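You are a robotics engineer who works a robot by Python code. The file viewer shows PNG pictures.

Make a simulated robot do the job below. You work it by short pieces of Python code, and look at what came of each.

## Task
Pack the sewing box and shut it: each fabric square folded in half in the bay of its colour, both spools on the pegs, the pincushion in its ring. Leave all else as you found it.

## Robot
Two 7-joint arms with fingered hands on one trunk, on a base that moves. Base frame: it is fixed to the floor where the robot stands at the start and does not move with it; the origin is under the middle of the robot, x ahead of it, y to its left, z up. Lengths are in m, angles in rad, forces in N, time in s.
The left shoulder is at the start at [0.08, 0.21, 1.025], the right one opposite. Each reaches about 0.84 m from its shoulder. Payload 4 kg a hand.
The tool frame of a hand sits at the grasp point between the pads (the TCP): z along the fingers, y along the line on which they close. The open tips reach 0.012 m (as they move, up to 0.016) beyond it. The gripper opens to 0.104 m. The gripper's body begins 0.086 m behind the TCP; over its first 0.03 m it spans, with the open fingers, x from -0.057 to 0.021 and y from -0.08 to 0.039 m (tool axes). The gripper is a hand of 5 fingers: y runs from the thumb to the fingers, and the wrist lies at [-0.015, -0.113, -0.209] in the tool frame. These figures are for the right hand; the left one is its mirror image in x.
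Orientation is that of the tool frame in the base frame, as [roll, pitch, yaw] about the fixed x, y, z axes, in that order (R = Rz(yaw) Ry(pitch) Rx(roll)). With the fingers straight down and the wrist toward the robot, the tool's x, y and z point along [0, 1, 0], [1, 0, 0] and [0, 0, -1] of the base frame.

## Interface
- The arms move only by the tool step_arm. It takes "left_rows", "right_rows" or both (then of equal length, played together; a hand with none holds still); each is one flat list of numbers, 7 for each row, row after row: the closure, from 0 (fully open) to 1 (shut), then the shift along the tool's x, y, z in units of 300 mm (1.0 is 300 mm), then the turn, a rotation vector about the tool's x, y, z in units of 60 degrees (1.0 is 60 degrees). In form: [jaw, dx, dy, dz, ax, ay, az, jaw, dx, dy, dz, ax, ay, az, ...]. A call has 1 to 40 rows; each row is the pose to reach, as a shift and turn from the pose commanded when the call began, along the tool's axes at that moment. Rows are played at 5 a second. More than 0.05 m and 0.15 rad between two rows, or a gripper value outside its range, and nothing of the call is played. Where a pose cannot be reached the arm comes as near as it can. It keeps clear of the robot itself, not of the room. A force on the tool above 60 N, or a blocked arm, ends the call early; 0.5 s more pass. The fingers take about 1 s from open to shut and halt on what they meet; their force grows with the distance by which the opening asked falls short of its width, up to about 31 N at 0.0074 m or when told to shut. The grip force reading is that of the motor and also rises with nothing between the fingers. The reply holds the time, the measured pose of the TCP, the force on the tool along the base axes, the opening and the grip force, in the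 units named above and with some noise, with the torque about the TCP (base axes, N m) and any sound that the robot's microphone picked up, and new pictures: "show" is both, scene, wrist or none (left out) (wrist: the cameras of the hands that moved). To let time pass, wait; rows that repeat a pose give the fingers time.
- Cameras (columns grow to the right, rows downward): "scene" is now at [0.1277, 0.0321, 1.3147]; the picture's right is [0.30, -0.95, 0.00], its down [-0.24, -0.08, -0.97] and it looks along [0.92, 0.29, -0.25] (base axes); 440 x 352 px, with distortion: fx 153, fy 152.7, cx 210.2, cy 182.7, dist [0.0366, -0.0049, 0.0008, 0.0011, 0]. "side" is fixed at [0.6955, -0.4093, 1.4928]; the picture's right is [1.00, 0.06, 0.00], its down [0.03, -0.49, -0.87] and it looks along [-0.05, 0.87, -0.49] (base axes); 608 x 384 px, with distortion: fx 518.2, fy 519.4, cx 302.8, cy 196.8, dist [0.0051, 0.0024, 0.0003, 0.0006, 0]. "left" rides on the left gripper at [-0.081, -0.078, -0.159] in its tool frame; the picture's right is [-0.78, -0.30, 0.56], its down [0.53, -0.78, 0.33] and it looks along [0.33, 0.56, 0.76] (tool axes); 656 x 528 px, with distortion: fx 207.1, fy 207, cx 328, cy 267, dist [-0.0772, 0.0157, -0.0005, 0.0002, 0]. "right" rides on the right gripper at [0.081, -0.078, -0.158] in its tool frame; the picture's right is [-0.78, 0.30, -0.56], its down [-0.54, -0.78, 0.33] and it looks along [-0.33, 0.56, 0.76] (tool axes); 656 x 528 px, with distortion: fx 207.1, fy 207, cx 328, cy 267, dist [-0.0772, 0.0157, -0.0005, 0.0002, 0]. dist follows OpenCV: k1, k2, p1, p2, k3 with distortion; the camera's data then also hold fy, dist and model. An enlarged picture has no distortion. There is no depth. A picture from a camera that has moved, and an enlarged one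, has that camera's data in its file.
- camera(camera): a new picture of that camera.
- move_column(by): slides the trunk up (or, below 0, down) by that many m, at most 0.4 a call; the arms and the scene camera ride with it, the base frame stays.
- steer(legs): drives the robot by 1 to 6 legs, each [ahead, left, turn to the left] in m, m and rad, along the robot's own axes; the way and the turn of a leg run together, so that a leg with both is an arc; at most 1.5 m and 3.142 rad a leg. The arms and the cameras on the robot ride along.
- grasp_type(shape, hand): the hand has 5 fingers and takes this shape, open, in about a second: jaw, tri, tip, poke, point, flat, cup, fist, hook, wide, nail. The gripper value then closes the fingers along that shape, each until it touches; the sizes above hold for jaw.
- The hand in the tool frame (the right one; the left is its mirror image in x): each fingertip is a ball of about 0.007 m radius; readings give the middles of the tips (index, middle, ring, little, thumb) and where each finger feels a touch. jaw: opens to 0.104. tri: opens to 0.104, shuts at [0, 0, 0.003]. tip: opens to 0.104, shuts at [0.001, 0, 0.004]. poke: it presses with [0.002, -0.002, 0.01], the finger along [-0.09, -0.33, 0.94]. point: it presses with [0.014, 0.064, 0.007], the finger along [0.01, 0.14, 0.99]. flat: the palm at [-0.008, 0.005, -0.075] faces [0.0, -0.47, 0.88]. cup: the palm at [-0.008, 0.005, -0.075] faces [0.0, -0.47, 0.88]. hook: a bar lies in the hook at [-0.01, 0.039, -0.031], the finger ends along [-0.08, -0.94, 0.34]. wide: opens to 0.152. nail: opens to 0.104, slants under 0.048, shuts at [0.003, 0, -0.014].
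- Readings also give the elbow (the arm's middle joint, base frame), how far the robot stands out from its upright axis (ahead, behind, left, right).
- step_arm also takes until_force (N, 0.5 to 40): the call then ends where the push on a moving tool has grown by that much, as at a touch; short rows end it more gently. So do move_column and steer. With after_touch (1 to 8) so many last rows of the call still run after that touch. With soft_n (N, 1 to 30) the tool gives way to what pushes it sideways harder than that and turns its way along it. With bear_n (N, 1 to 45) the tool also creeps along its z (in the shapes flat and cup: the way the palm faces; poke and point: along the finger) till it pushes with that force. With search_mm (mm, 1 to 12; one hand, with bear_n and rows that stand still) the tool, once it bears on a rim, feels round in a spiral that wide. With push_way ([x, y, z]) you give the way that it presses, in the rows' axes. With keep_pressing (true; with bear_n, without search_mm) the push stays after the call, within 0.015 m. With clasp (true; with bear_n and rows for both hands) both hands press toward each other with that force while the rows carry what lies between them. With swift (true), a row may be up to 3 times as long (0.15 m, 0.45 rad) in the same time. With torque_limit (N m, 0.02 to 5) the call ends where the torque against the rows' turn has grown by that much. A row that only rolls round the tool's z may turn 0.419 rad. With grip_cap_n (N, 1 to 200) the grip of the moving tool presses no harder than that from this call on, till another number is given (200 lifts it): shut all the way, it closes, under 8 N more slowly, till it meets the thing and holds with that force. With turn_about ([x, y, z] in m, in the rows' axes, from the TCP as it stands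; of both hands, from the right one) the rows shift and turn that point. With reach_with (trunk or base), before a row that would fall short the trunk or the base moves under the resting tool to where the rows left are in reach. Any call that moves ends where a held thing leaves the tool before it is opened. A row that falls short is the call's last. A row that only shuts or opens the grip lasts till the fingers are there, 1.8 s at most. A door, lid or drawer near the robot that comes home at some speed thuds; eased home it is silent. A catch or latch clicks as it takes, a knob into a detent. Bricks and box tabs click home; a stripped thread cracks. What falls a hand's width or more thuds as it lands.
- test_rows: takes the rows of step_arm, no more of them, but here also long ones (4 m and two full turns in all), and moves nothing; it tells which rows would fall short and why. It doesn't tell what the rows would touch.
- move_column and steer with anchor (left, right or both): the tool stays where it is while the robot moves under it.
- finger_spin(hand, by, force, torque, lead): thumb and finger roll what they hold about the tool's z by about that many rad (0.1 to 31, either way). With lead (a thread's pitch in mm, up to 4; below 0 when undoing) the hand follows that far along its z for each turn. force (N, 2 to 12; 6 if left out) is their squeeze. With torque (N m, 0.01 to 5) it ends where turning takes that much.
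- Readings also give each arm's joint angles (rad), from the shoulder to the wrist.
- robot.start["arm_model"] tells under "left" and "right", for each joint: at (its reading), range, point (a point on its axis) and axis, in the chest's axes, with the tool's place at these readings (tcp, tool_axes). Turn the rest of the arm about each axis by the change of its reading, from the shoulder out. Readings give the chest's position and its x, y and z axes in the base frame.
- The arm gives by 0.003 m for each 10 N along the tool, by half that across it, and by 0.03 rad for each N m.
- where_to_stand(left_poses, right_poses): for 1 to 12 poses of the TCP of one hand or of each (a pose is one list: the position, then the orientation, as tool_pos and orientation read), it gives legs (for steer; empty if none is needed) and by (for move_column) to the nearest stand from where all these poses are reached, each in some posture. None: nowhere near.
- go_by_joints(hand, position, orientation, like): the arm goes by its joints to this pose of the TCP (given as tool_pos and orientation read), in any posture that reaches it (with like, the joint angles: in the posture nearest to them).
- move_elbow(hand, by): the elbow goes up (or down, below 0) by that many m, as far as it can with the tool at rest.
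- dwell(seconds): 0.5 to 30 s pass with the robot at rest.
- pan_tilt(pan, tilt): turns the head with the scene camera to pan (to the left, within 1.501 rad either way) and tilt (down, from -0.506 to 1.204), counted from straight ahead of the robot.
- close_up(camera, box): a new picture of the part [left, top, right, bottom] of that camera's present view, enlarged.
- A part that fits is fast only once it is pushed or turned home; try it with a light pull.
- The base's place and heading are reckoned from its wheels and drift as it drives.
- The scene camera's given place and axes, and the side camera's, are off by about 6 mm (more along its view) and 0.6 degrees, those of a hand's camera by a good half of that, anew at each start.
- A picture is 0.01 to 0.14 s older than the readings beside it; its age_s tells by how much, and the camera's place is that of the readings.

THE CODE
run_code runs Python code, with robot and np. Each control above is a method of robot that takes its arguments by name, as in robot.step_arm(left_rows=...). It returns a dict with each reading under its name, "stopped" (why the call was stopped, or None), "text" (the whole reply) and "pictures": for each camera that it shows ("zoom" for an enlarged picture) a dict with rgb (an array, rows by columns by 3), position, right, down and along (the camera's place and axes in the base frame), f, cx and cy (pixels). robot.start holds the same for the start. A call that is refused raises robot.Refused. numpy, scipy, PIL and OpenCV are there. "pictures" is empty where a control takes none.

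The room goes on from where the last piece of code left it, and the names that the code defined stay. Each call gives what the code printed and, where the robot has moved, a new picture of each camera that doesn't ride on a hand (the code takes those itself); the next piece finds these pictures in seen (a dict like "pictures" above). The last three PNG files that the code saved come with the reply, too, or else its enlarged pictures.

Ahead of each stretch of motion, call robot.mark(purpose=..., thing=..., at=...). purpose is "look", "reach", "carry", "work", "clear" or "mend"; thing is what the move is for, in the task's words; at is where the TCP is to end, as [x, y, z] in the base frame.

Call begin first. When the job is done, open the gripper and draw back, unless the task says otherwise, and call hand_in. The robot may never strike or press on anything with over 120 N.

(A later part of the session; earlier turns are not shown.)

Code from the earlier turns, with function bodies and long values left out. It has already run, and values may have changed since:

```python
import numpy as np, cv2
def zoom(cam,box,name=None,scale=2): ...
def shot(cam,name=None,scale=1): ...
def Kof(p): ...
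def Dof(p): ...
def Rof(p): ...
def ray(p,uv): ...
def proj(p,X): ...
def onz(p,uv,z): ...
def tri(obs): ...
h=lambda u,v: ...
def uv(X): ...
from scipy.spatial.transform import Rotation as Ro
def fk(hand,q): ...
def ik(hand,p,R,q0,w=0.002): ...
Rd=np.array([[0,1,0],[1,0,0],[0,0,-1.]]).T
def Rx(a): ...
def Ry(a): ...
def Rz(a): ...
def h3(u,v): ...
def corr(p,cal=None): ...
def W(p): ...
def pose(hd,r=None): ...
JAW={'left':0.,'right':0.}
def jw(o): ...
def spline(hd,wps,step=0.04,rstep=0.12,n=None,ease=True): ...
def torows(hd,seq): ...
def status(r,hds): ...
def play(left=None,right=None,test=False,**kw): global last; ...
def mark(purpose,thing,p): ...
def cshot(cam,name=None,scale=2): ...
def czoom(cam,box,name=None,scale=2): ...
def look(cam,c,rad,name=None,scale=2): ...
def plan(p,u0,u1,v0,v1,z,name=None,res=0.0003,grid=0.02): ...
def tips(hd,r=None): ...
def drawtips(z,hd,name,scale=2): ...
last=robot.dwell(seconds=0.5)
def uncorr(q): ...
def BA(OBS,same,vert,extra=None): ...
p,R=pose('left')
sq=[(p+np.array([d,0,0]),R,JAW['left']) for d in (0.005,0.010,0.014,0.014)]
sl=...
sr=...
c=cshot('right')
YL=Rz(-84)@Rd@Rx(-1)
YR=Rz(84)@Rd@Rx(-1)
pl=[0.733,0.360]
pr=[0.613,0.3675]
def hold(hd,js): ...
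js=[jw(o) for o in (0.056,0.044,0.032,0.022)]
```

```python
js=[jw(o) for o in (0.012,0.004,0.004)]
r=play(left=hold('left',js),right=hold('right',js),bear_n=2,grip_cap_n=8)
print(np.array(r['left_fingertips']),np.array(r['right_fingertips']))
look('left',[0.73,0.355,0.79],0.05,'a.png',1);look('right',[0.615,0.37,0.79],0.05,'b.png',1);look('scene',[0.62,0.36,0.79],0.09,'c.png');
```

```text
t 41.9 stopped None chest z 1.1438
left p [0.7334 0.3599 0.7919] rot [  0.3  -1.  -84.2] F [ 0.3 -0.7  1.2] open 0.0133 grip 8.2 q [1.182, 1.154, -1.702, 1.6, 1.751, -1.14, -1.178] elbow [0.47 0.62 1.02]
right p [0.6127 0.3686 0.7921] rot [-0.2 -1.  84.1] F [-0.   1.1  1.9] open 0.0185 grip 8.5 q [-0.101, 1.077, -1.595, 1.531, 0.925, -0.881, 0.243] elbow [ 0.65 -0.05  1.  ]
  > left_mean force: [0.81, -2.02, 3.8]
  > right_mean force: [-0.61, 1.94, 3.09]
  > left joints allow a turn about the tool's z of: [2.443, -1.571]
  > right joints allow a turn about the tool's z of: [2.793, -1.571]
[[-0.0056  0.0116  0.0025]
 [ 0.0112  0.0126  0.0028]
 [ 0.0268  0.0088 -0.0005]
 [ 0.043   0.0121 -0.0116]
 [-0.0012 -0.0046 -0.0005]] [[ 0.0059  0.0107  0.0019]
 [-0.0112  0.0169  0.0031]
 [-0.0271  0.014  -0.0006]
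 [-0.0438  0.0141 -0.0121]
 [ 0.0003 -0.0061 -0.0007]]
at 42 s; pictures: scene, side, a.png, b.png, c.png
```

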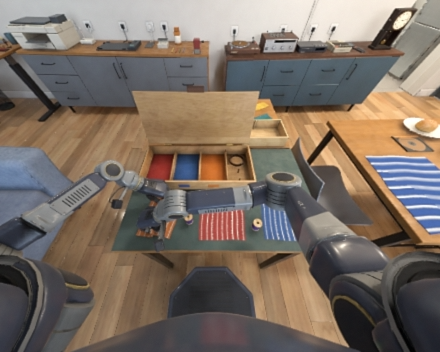

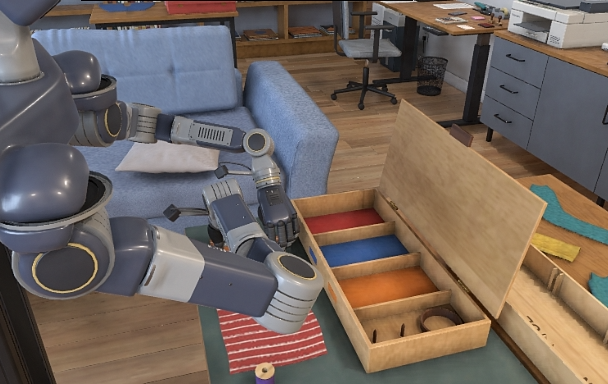

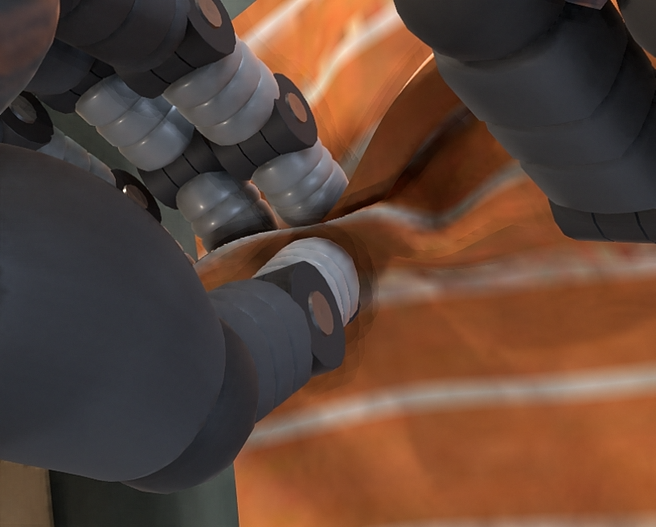

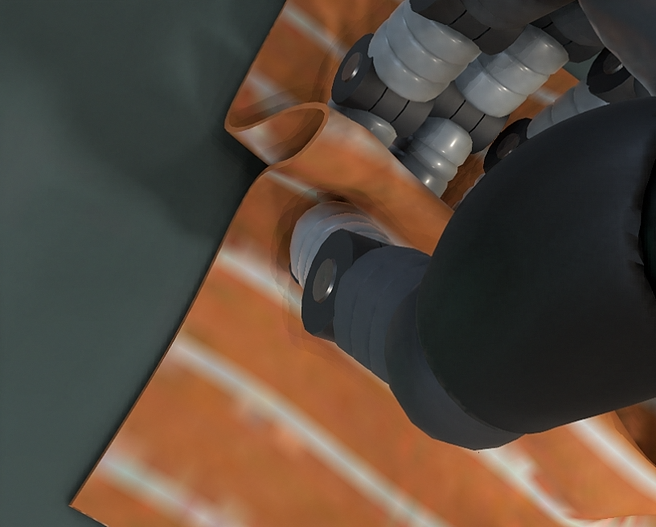

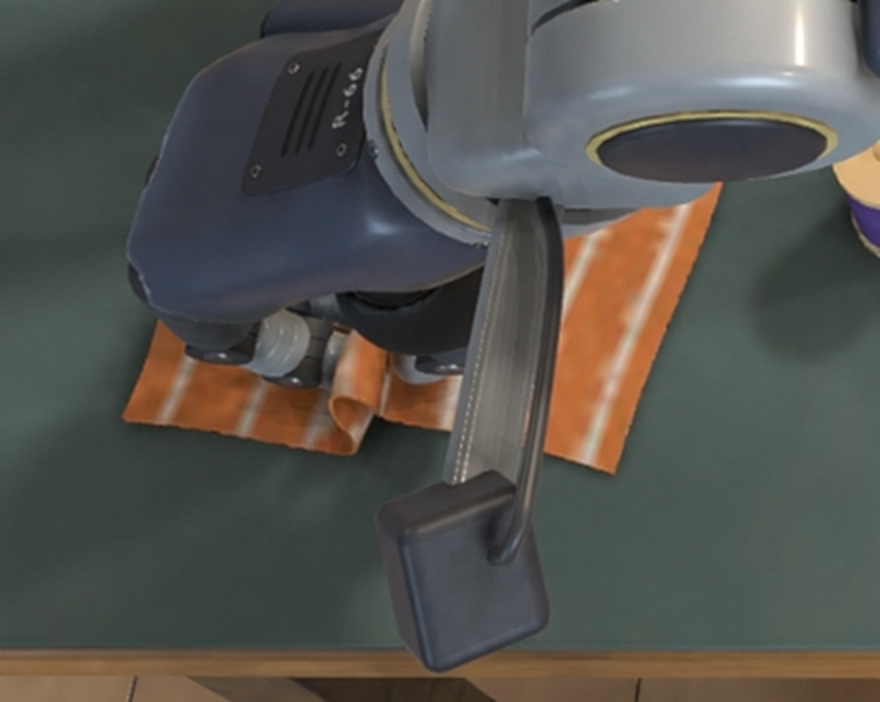

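```python
mark('work','orange fabric square',[0.735,0.362,0.89])
sl=spline('left',[([0.734,0.361,0.81],YL,None),([0.737,0.362,0.89],YL,None)],n=9)
sr=spline('right',[([0.612,0.367,0.81],YR,None),([0.611,0.362,0.89],YR,None)],n=9)
r=play(left=sl,right=sr)
print(np.array(r['left_fingertips']),np.array(r['right_fingertips']))
look('left',[0.70,0.36,0.85],0.11,'a.png',1);look('right',[0.65,0.36,0.85],0.11,'b.png',1);look('scene',[0.66,0.36,0.83],0.13,'c.png');
```

```text
t 44.3 stopped None chest z 1.1434
left p [0.7368 0.361  0.889 ] rot [ -0.1  -0.7 -84.3] F [ 0.7 -0.   0.2] open 0.0047 grip 5.6 q [1.159, 1.33, -1.52, 1.681, 1.89, -1.281, -1.031] elbow [0.48 0.64 1.07]
right p [0.6113 0.3611 0.8889] rot [ 0.4 -0.8 84.1] F [0.  0.1 0.1] open 0.0096 grip 8.5 q [-0.096, 1.253, -1.45, 1.658, 1.093, -1.072, 0.284] elbow [ 0.68 -0.05  1.05]
  > left joints allow a turn about the tool's z of: [2.443, -1.745]
  > right joints allow a turn about the tool's z of: [2.967, -1.745]
[[-0.0057  0.0093  0.0043]
 [ 0.011   0.0079  0.0029]
 [ 0.0278  0.0053 -0.0002]
 [ 0.0435  0.0066 -0.0125]
 [-0.0008 -0.0056  0.0011]] [[ 0.006   0.0099  0.0029]
 [-0.0107  0.0103  0.0031]
 [-0.0276  0.0077 -0.0004]
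 [-0.0415  0.0096 -0.0127]
 [ 0.0006 -0.0046 -0.0005]]
at 47 s; pictures: scene, side, a.png, b.png, c.png
```

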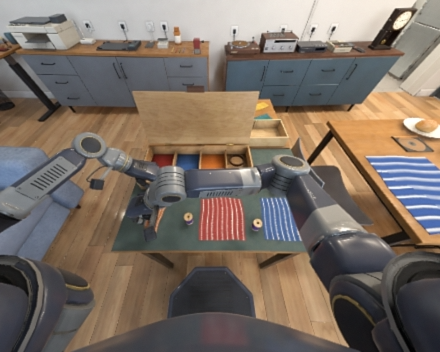

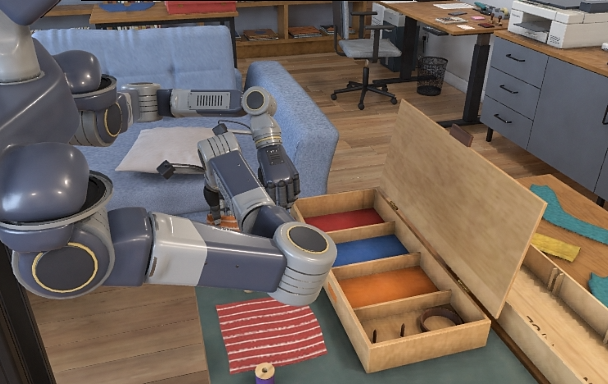

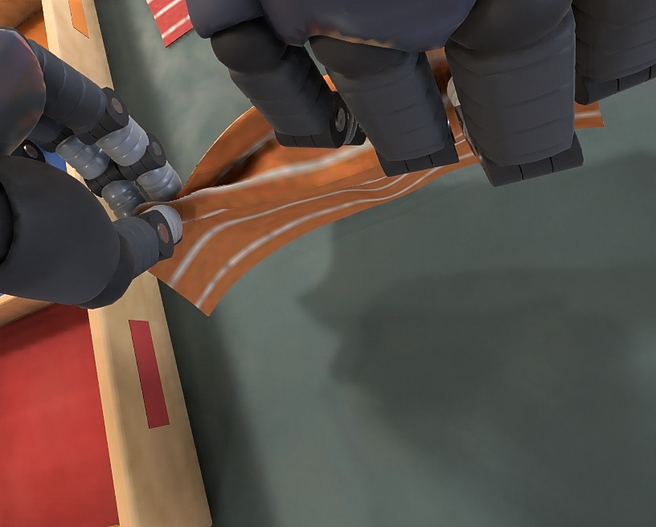

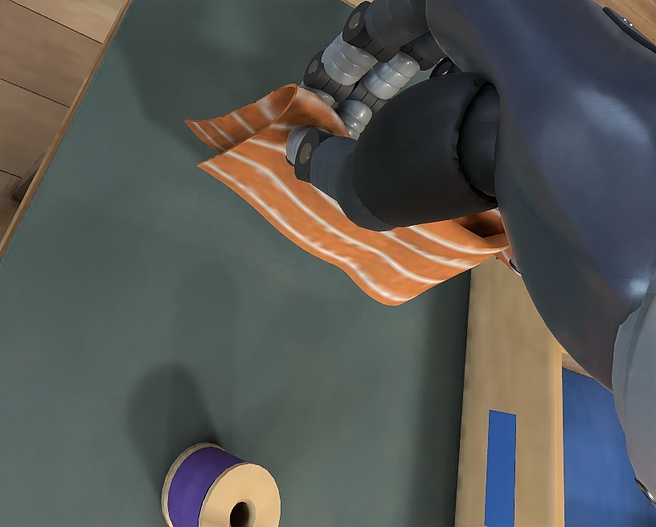

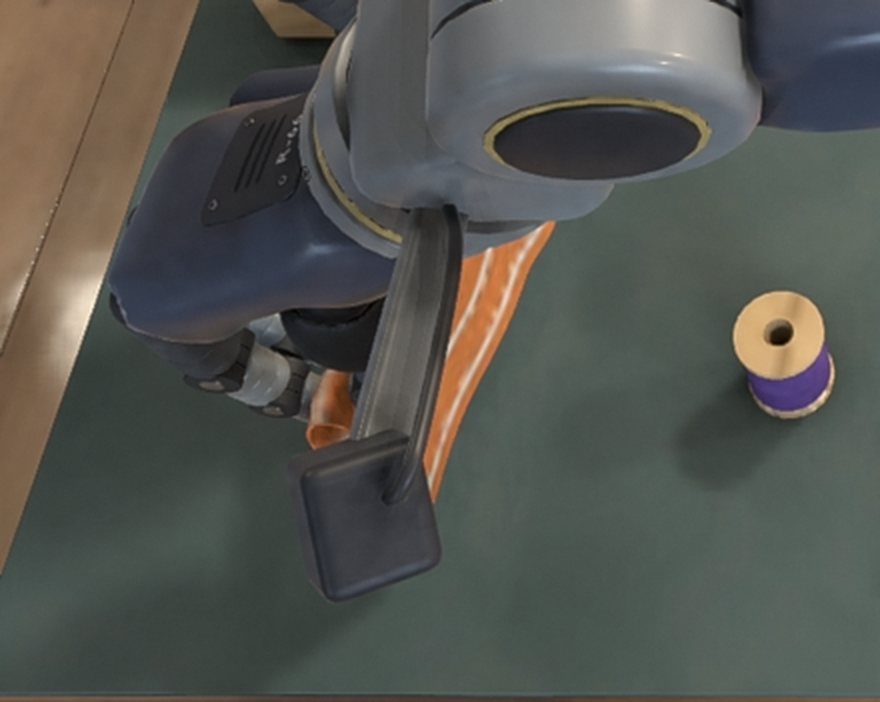

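```python
a=look('left',[0.72,0.36,0.865],0.06,'a.png',2);b=look('right',[0.70,0.35,0.85],0.075,'b.png',2);c=look('side',[0.66,0.36,0.85],0.13,'c.png',2)
```

```text
at 47 s; pictures: a.png, b.png, c.png
```

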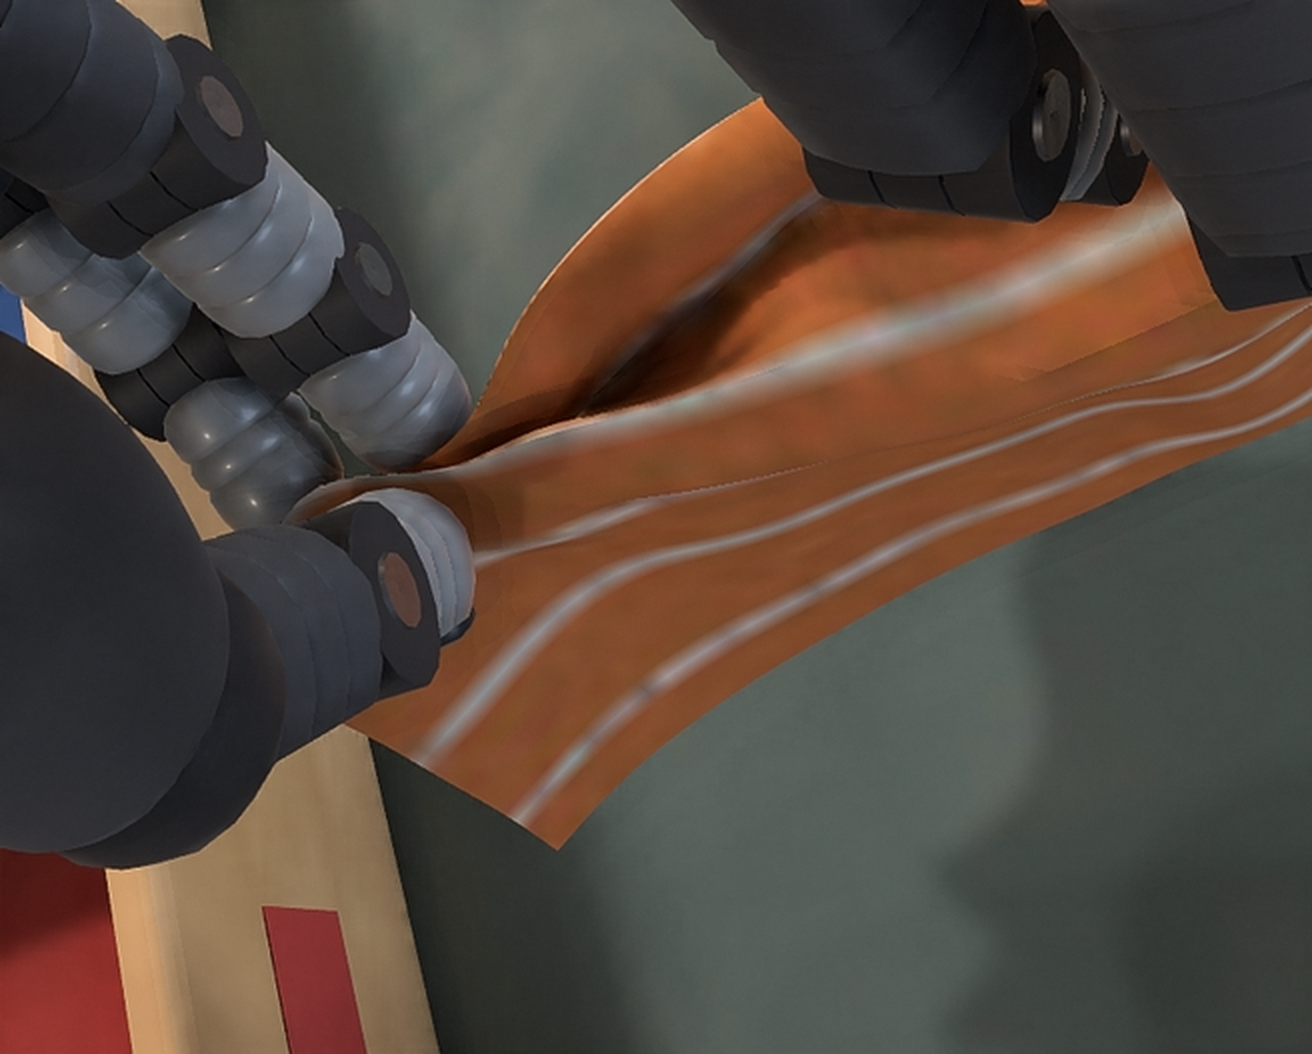

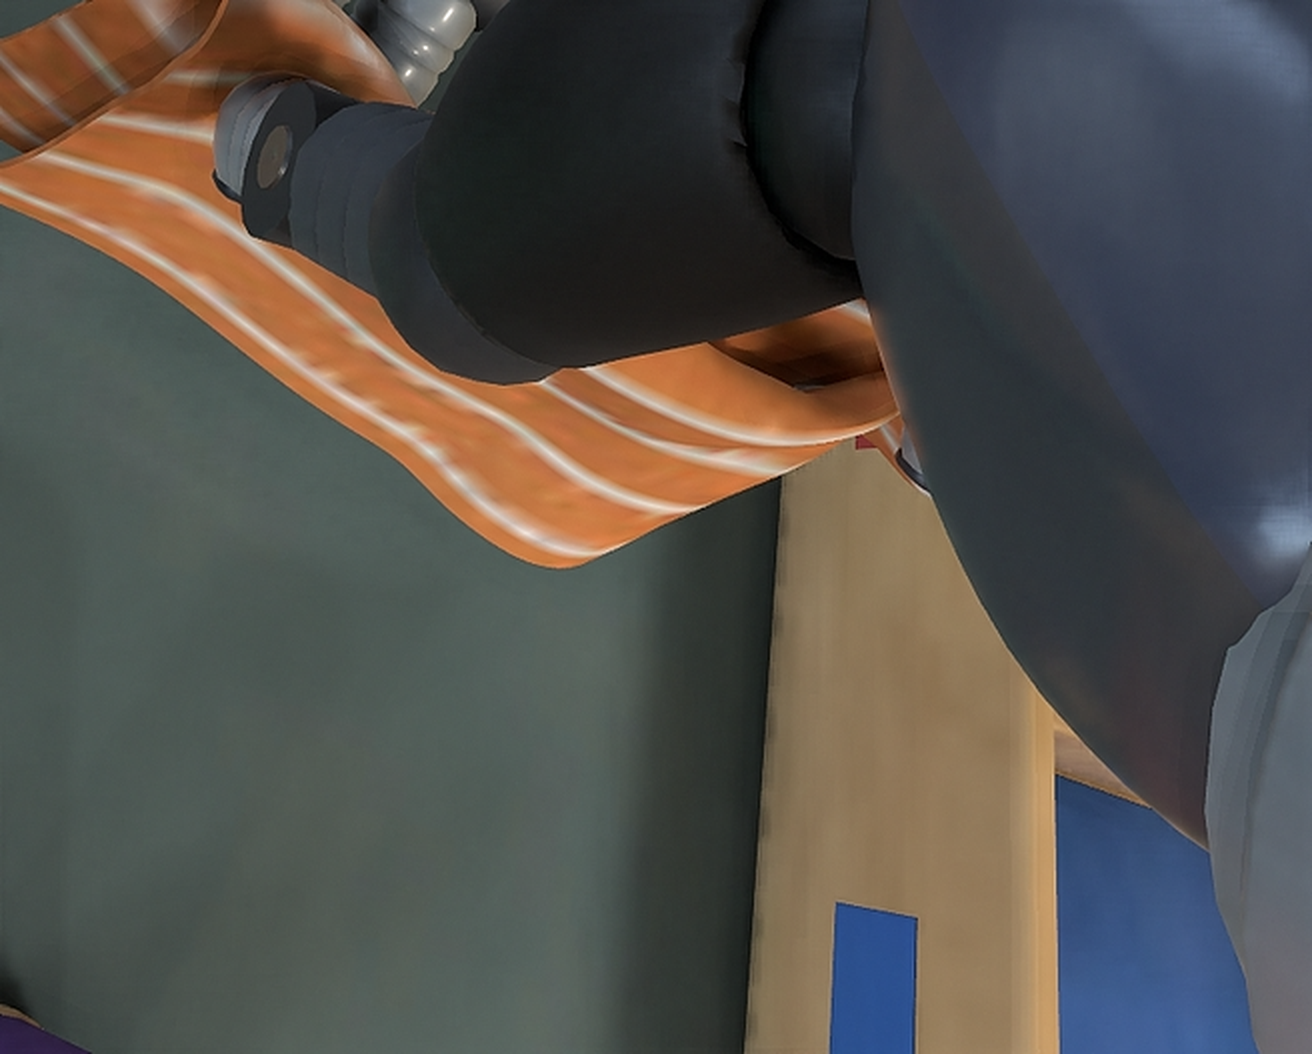

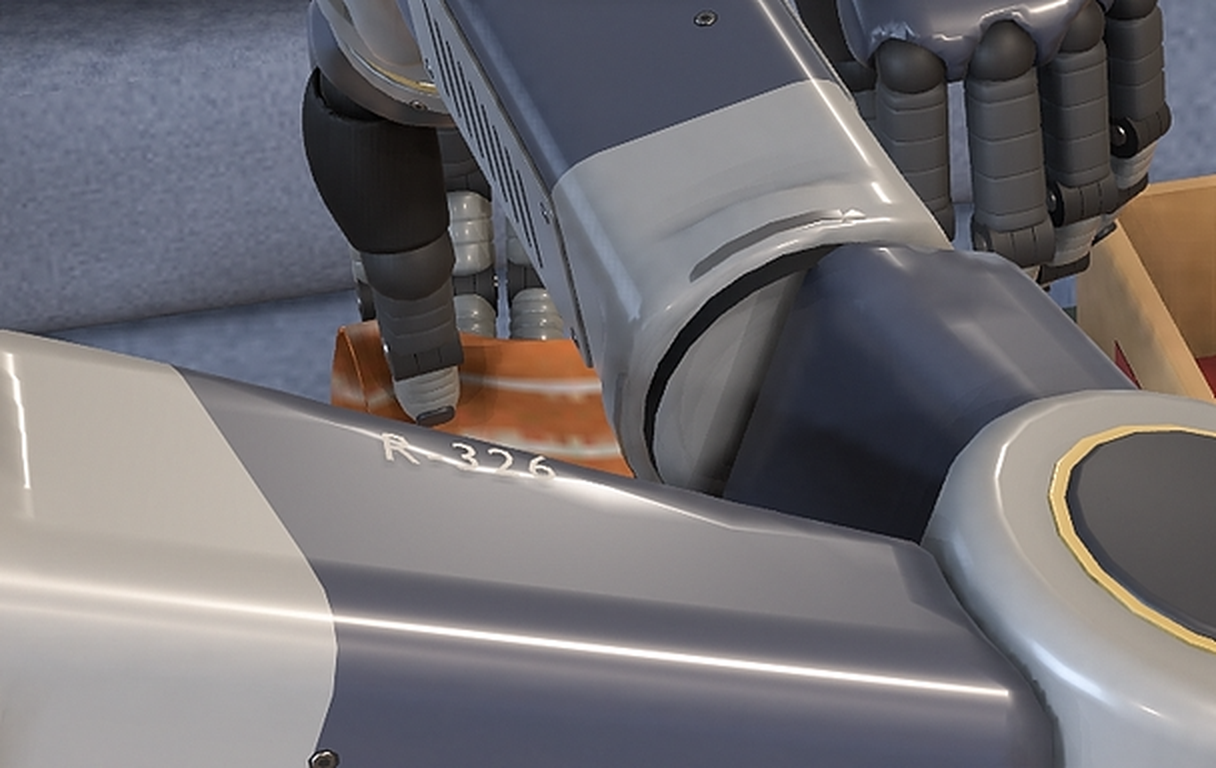

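```python
BL=Rx(-18)@Ry(-8)@Rz(-76)@Rd;BR=Rx(-18)@Rz(80)@Rd
def both(wps,d=0.126,n=None,**k):
    # wps: (u of near hand, v, z, Rleft, Rright, jaw)
    wl=[([u+d,v,z],RL,j) for u,v,z,RL,RR,j in wps];wr=[([u,v,z],RR,j) for u,v,z,RL,RR,j in wps]
    if n is None:n=max(len(spline('left',wl,**k)),len(spline('right',wr,**k)))
    return dict(left=spline('left',wl,n=n,**k),right=spline('right',wr,n=n,**k))
def mid(A,B,t):return A@Ro.from_rotvec(t*Ro.from_matrix(A.T@B).as_rotvec()).as_matrix()
wp=[(0.64,0.33,0.935,mid(YL,BL,.15),mid(YR,BR,.15),None),(0.79,0.17,0.945,mid(YL,BL,.8),mid(YR,BR,.8),None),(0.85,0.108,0.925,BL,BR,None),(0.852,0.102,0.875,BL,BR,None)]
S=both(wp,step=0.028)
play(**S,test=True)
S2=both(wp+[(0.85,0.12,0.84,BL,BR,None),(0.848,0.152,0.80,BL,BR,None)],step=0.028);play(**S2,test=True);
```

```text
18 rows: every row is in reach
left fingertips at the last pose, as now bent (base frame): [[0.89, 0.41, 0.874], [0.904, 0.419, 0.875], [0.913, 0.434, 0.878], [0.924, 0.445, 0.891], [0.887, 0.426, 0.87]]
right fingertips at the last pose, as now bent (base frame): [[0.764, 0.383, 0.868], [0.781, 0.387, 0.869], [0.797, 0.386, 0.875], [0.81, 0.395, 0.888], [0.772, 0.371, 0.875]]
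21 rows: every row is in reach
left fingertips at the last pose, as now bent (base frame): [[0.87, 0.456, 0.799], [0.884, 0.465, 0.8], [0.893, 0.48, 0.803], [0.904, 0.491, 0.816], [0.866, 0.472, 0.795]]
right fingertips at the last pose, as now bent (base frame): [[0.744, 0.429, 0.793], [0.761, 0.433, 0.794], [0.777, 0.432, 0.8], [0.79, 0.441, 0.813], [0.752, 0.417, 0.8]]
at 47 s; pictures: scene, side
```

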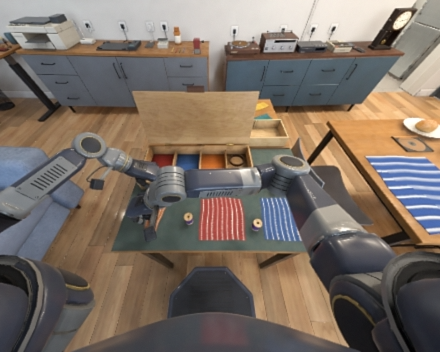

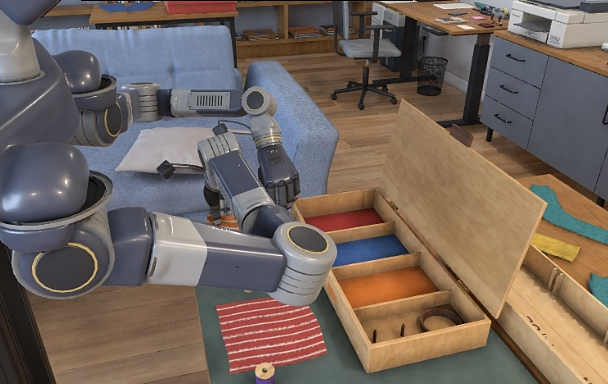

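```python
mark('carry','orange fabric square',[0.978,0.102,0.875])
r=play(**S)
look('left',[0.93,0.11,0.83],0.12,'a.png',1);look('right',[0.89,0.11,0.83],0.12,'b.png',1);look('side',[0.92,0.11,0.83],0.15,'c.png');
```

```text
t 51.9 stopped None chest z 1.1431
left p [0.9796 0.1026 0.8761] rot [  3.1 -19.5 -75.1] F [ 0.2 -0.3  0. ] open 0.0013 grip 0.9 q [0.117, 1.278, -1.251, 0.592, 2.025, -0.916, -1.23] elbow [0.67 0.42 1.05]
right p [0.8512 0.1019 0.8758] rot [-3.6 17.5 79.5] F [-0.   1.2  0. ] open 0.0 grip 1.1 q [0.365, 1.346, -1.368, 1.237, 1.424, -1.365, -0.583] elbow [ 0.66 -0.18  1.07]
  > left joints allow a turn about the tool's z of: [0.175, -0.349]
  > right joints allow a turn about the tool's z of: [2.443, -1.222]
at 52 s; pictures: scene, side, a.png, b.png, c.png
```

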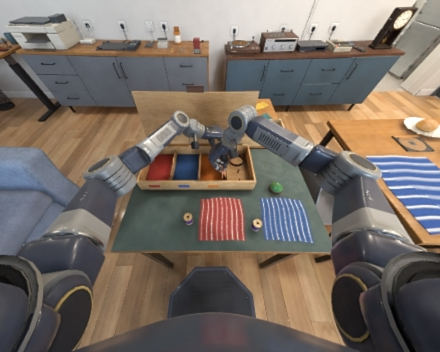

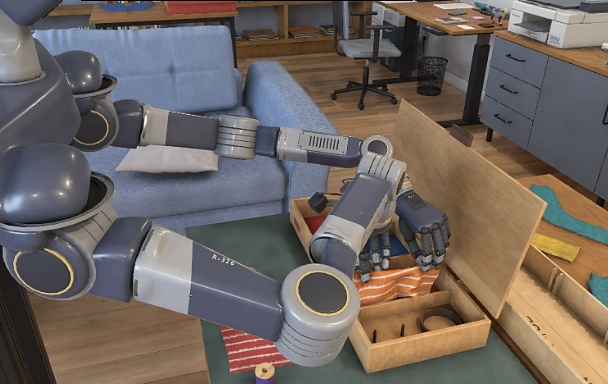

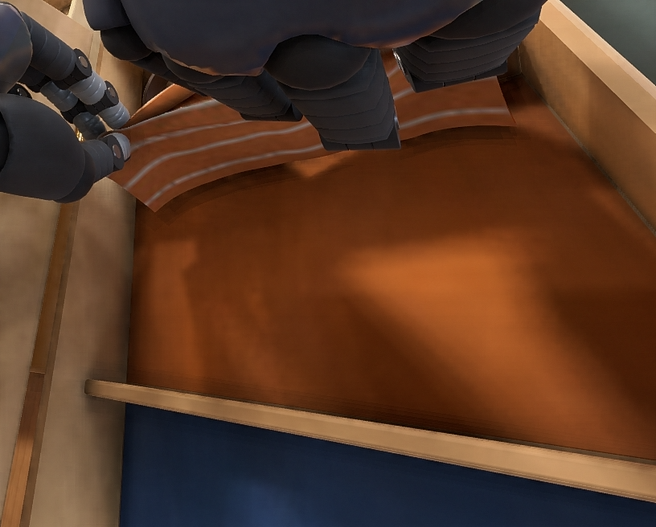

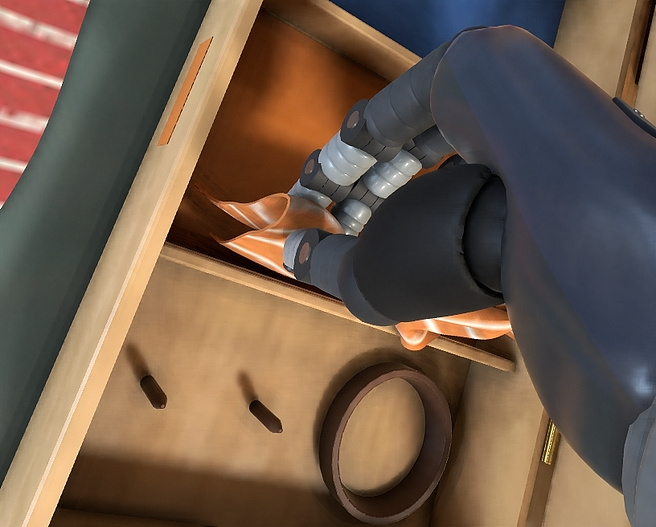

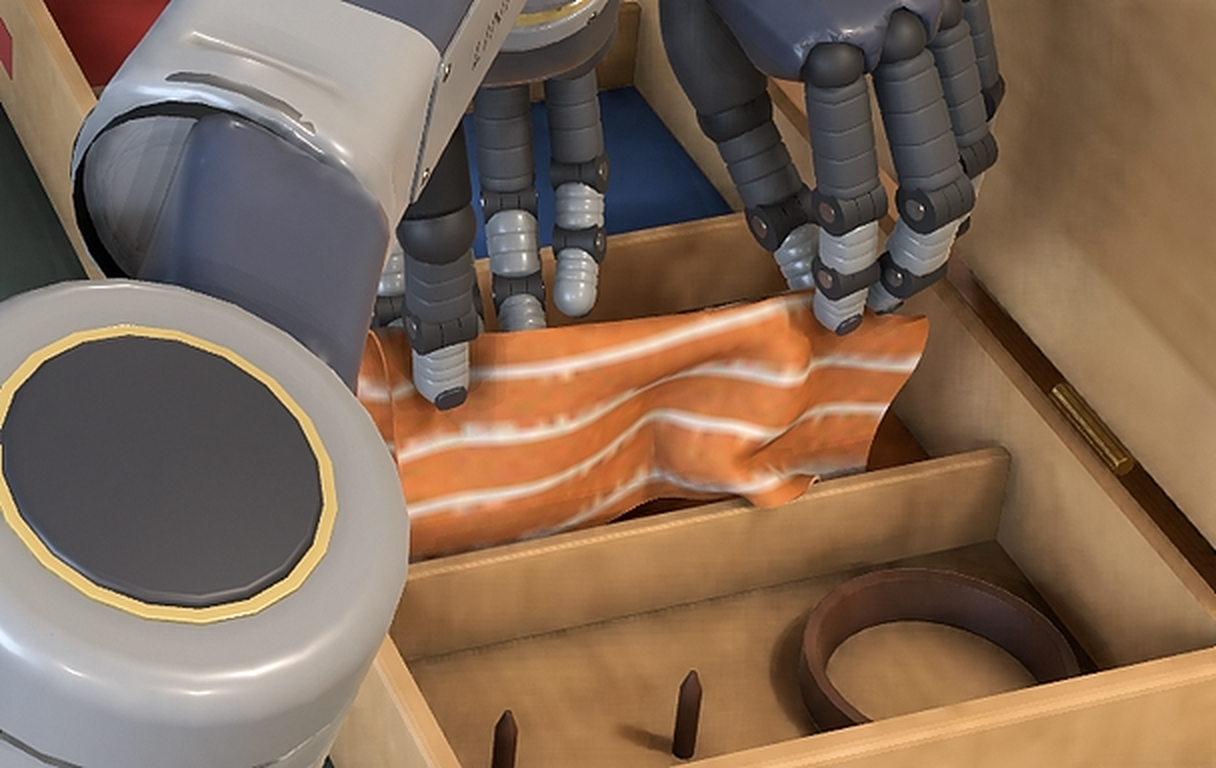

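```python
print(np.array(last['left_fingertips']),np.array(last['right_fingertips']))
mark('carry','orange fabric square',[0.974,0.153,0.802])
S=both([(0.851,0.108,0.854,BL,BR,None),(0.85,0.124,0.834,BL,BR,None),(0.849,0.141,0.815,BL,BR,None),(0.848,0.153,0.802,BL,BR,None)],step=0.012)
r=play(**S);print(np.array(last['left_fingertips']),np.array(last['right_fingertips']))
look('left',[0.93,0.14,0.80],0.12,'a.png',1);look('right',[0.89,0.14,0.80],0.12,'b.png',1);look('side',[0.92,0.14,0.81],0.14,'c.png');
```

```text
[[-0.0053  0.0075  0.0043]
 [ 0.0109  0.0083  0.0042]
 [ 0.0273  0.0014 -0.0002]
 [ 0.0434  0.0035 -0.0123]
 [-0.0001 -0.0073  0.0031]] [[ 0.0061  0.008   0.0033]
 [-0.011   0.0071  0.0033]
 [-0.0269  0.0013  0.0002]
 [-0.0436  0.0033 -0.0129]
 [-0.0002 -0.0067  0.0027]]
t 54.8 stopped None chest z 1.1436
left p [0.9732 0.1534 0.8012] rot [  3.1 -19.5 -75.1] F [0.1 0.6 0.3] open 0.0012 grip 0.6 q [0.173, 1.141, -1.18, 0.508, 2.023, -0.953, -1.456] elbow [0.65 0.43 1.01]
right p [0.8487 0.1551 0.802 ] rot [-2.8 17.6 79.8] F [-0.1  0.3  0. ] open 0.0 grip 0.9 q [0.208, 1.23, -1.431, 1.091, 1.342, -1.218, -0.569] elbow [ 0.67 -0.13  1.04]
  > right_touch: [-, [-0.0105, 0.0448, -0.0339], -, -, -]
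  > left joints allow a turn about the tool's z of: [0.175, -0.524]
  > right joints allow a turn about the tool's z of: [2.269, -0.873]
[[-0.0053  0.0075  0.0043]
 [ 0.0109  0.0083  0.0042]
 [ 0.0273  0.0014 -0.0002]
 [ 0.0434  0.0035 -0.0123]
 [-0.0001 -0.0073  0.0031]] [[ 0.0061  0.008   0.0033]
 [-0.0107  0.0076  0.0043]
 [-0.0269  0.0013  0.0002]
 [-0.0436  0.0033 -0.0129]
 [-0.0002 -0.0067  0.0027]]
at 55 s; pictures: scene, side, a.png, b.png, c.png
```

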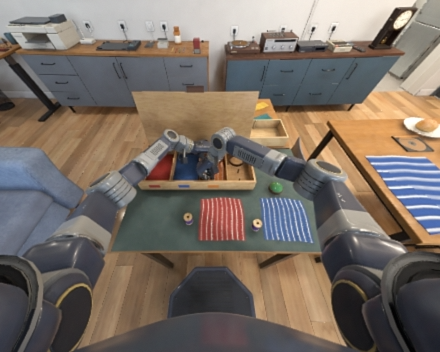

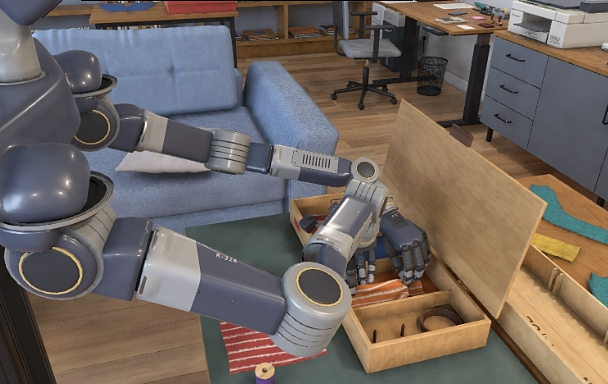

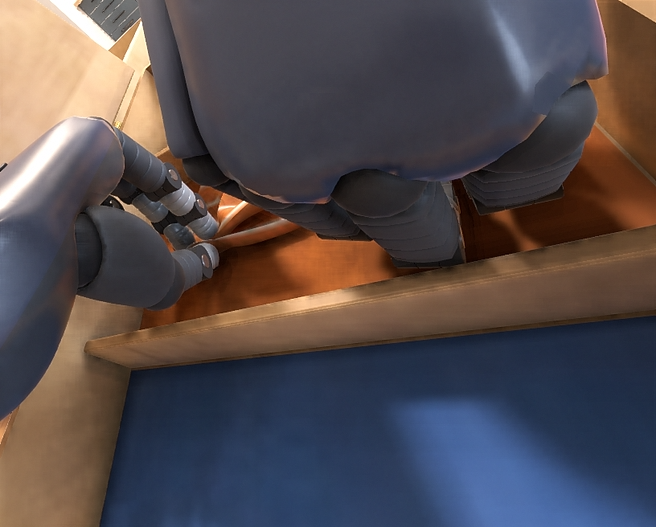

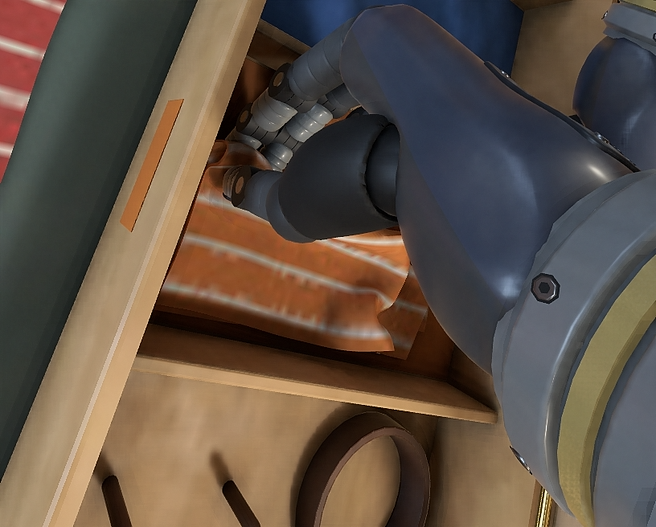

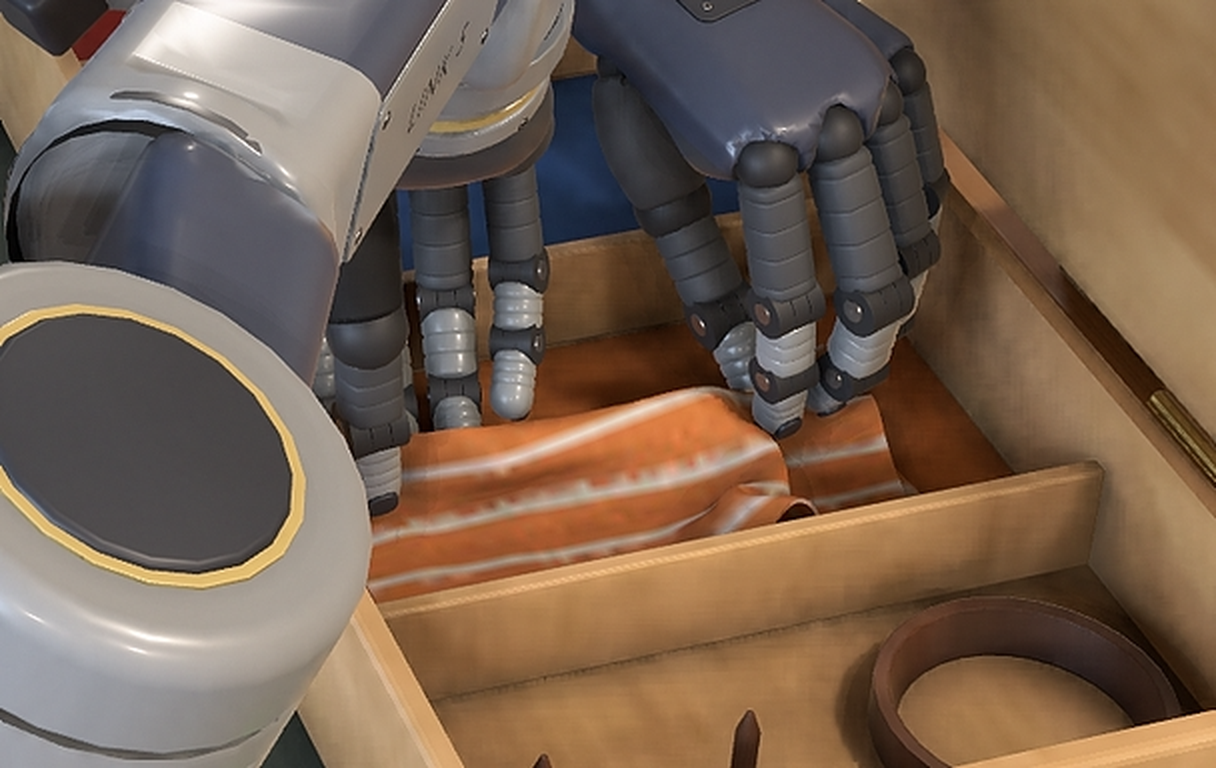

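```python
mark('clear','orange fabric square',[0.90,0.26,0.96])
def RRt(t):return Rx(t)@Rz(80)@Rd
sl=[([0.974,0.154,0.804],BL,jw(0.012)),([0.974,0.157,0.807],BL,jw(0.02)),([0.974,0.163,0.812],BL,jw(0.024)),([0.974,0.169,0.822],BL,jw(0.026)),([0.972,0.174,0.84],BL,jw(0.028)),([0.966,0.182,0.865],BL,jw(0.03)),([0.955,0.20,0.895],BL,jw(0.034)),([0.935,0.225,0.925],BL,jw(0.04)),([0.91,0.25,0.948],BL,jw(0.046)),([0.90,0.26,0.955],BL,jw(0.05))]
sr=[([0.848,0.153,0.805],RRt(-13),jw(0.012)),([0.848,0.157,0.808],RRt(-7),jw(0.02)),([0.848,0.163,0.813],RRt(-3),jw(0.024)),([0.848,0.168,0.823],RRt(0),jw(0.026)),([0.848,0.170,0.84],RRt(0),jw(0.028)),([0.842,0.166,0.865],RRt(0),jw(0.03)),([0.825,0.15,0.89],RRt(0),jw(0.034)),([0.795,0.125,0.91],RRt(0),jw(0.04)),([0.76,0.105,0.92],RRt(0),jw(0.046)),([0.745,0.10,0.922],RRt(0),jw(0.05))]
r=play(left=sl,right=sr)
a=look('left',[0.92,0.14,0.79],0.13,'a.png',2);b=look('right',[0.92,0.14,0.79],0.13,'b.png',1);c=look('side',[0.92,0.14,0.80],0.14,'c.png');
```

```text
t 57.2 stopped None chest z 1.1453
left p [0.8998 0.2618 0.9567] rot [  3.8 -19.1 -75.3] F [ 0.5 -0.5  0.1] open 0.0473 grip 0.0 q [0.721, 1.304, -1.278, 1.216, 1.977, -1.093, -1.037] elbow [0.59 0.57 1.06]
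right p [0.7462 0.0993 0.9208] rot [-0.1  0.3 79.7] F [0.5 0.7 0.5] open 0.048 grip 0.1 q [0.728, 1.206, -1.309, 1.772, 1.511, -1.3, -0.435] elbow [ 0.59 -0.26  1.04]
  > left joints allow a turn about the tool's z of: [1.571, -0.698]
  > right joints allow a turn about the tool's z of: [3.142, -2.793]
at 57 s; pictures: scene, side, a.png, b.png, c.png
```

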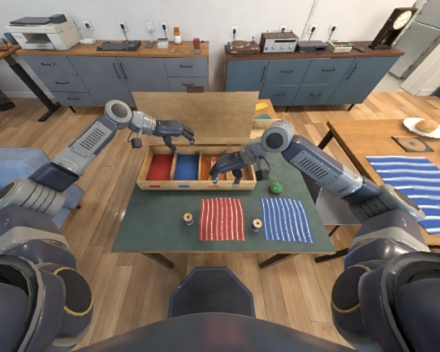

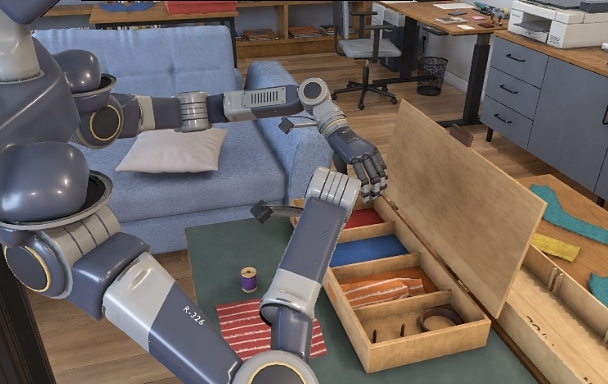

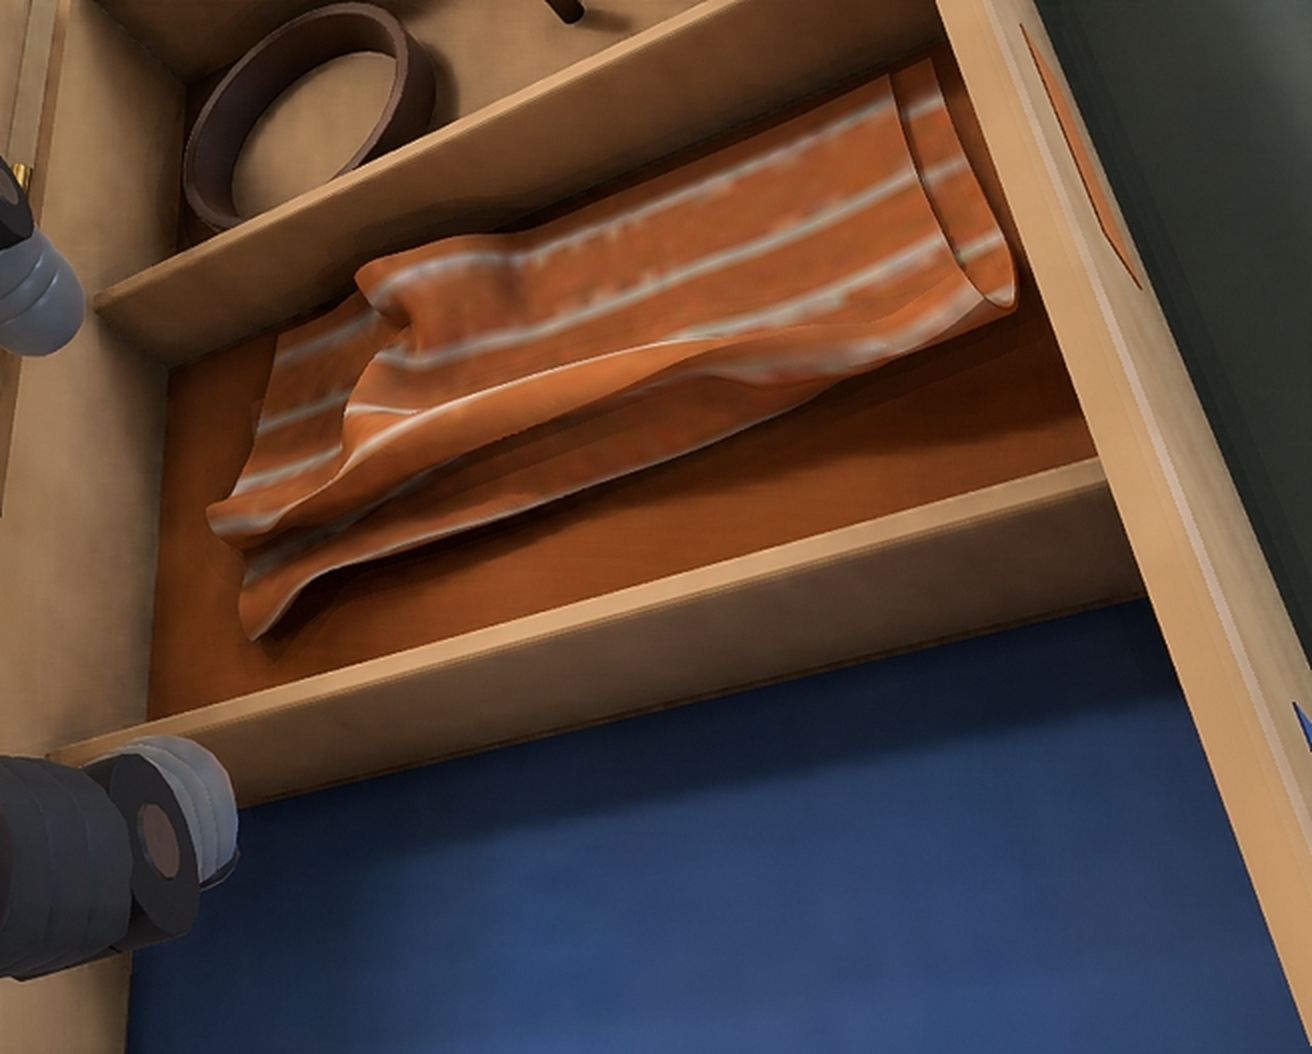

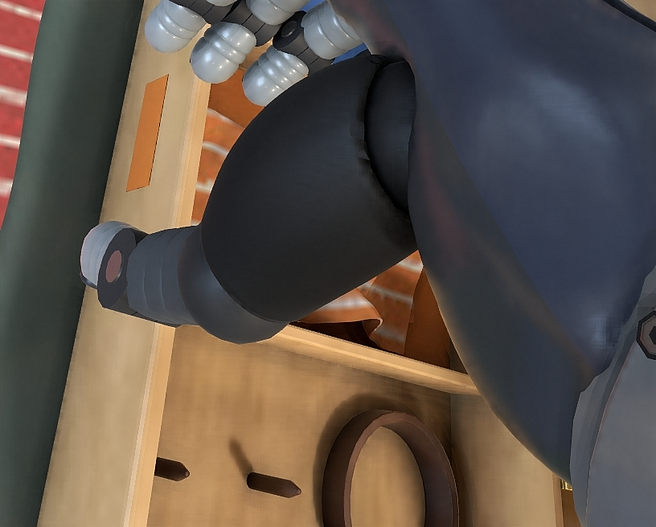

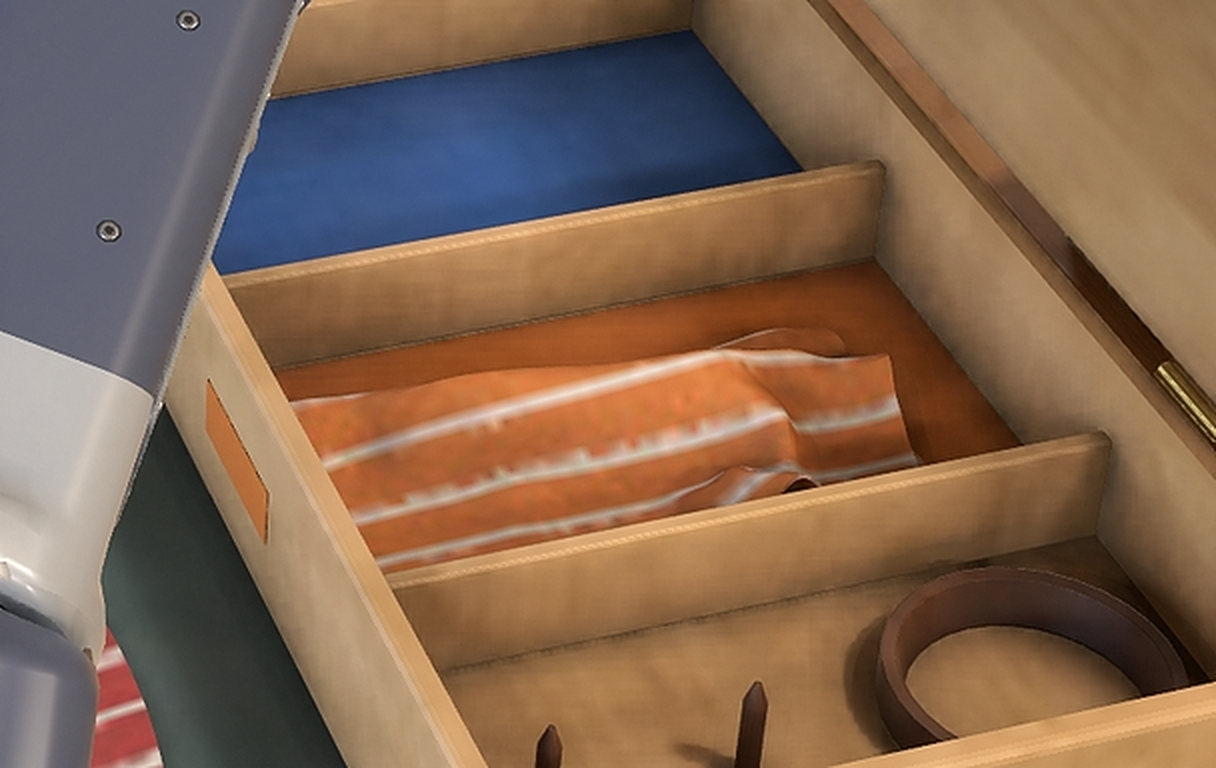

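```python
plan(a,0.80,1.05,0.06,0.23,0.789,'a.png',res=0.00025)
s_=look('scene',[0.93,0.14,0.79],0.12,'b.png',3)
d=look('left',[0.97,0.135,0.795],0.06,'c.png',2)
```

```text
at 57 s; pictures: a.png, b.png, c.png
```

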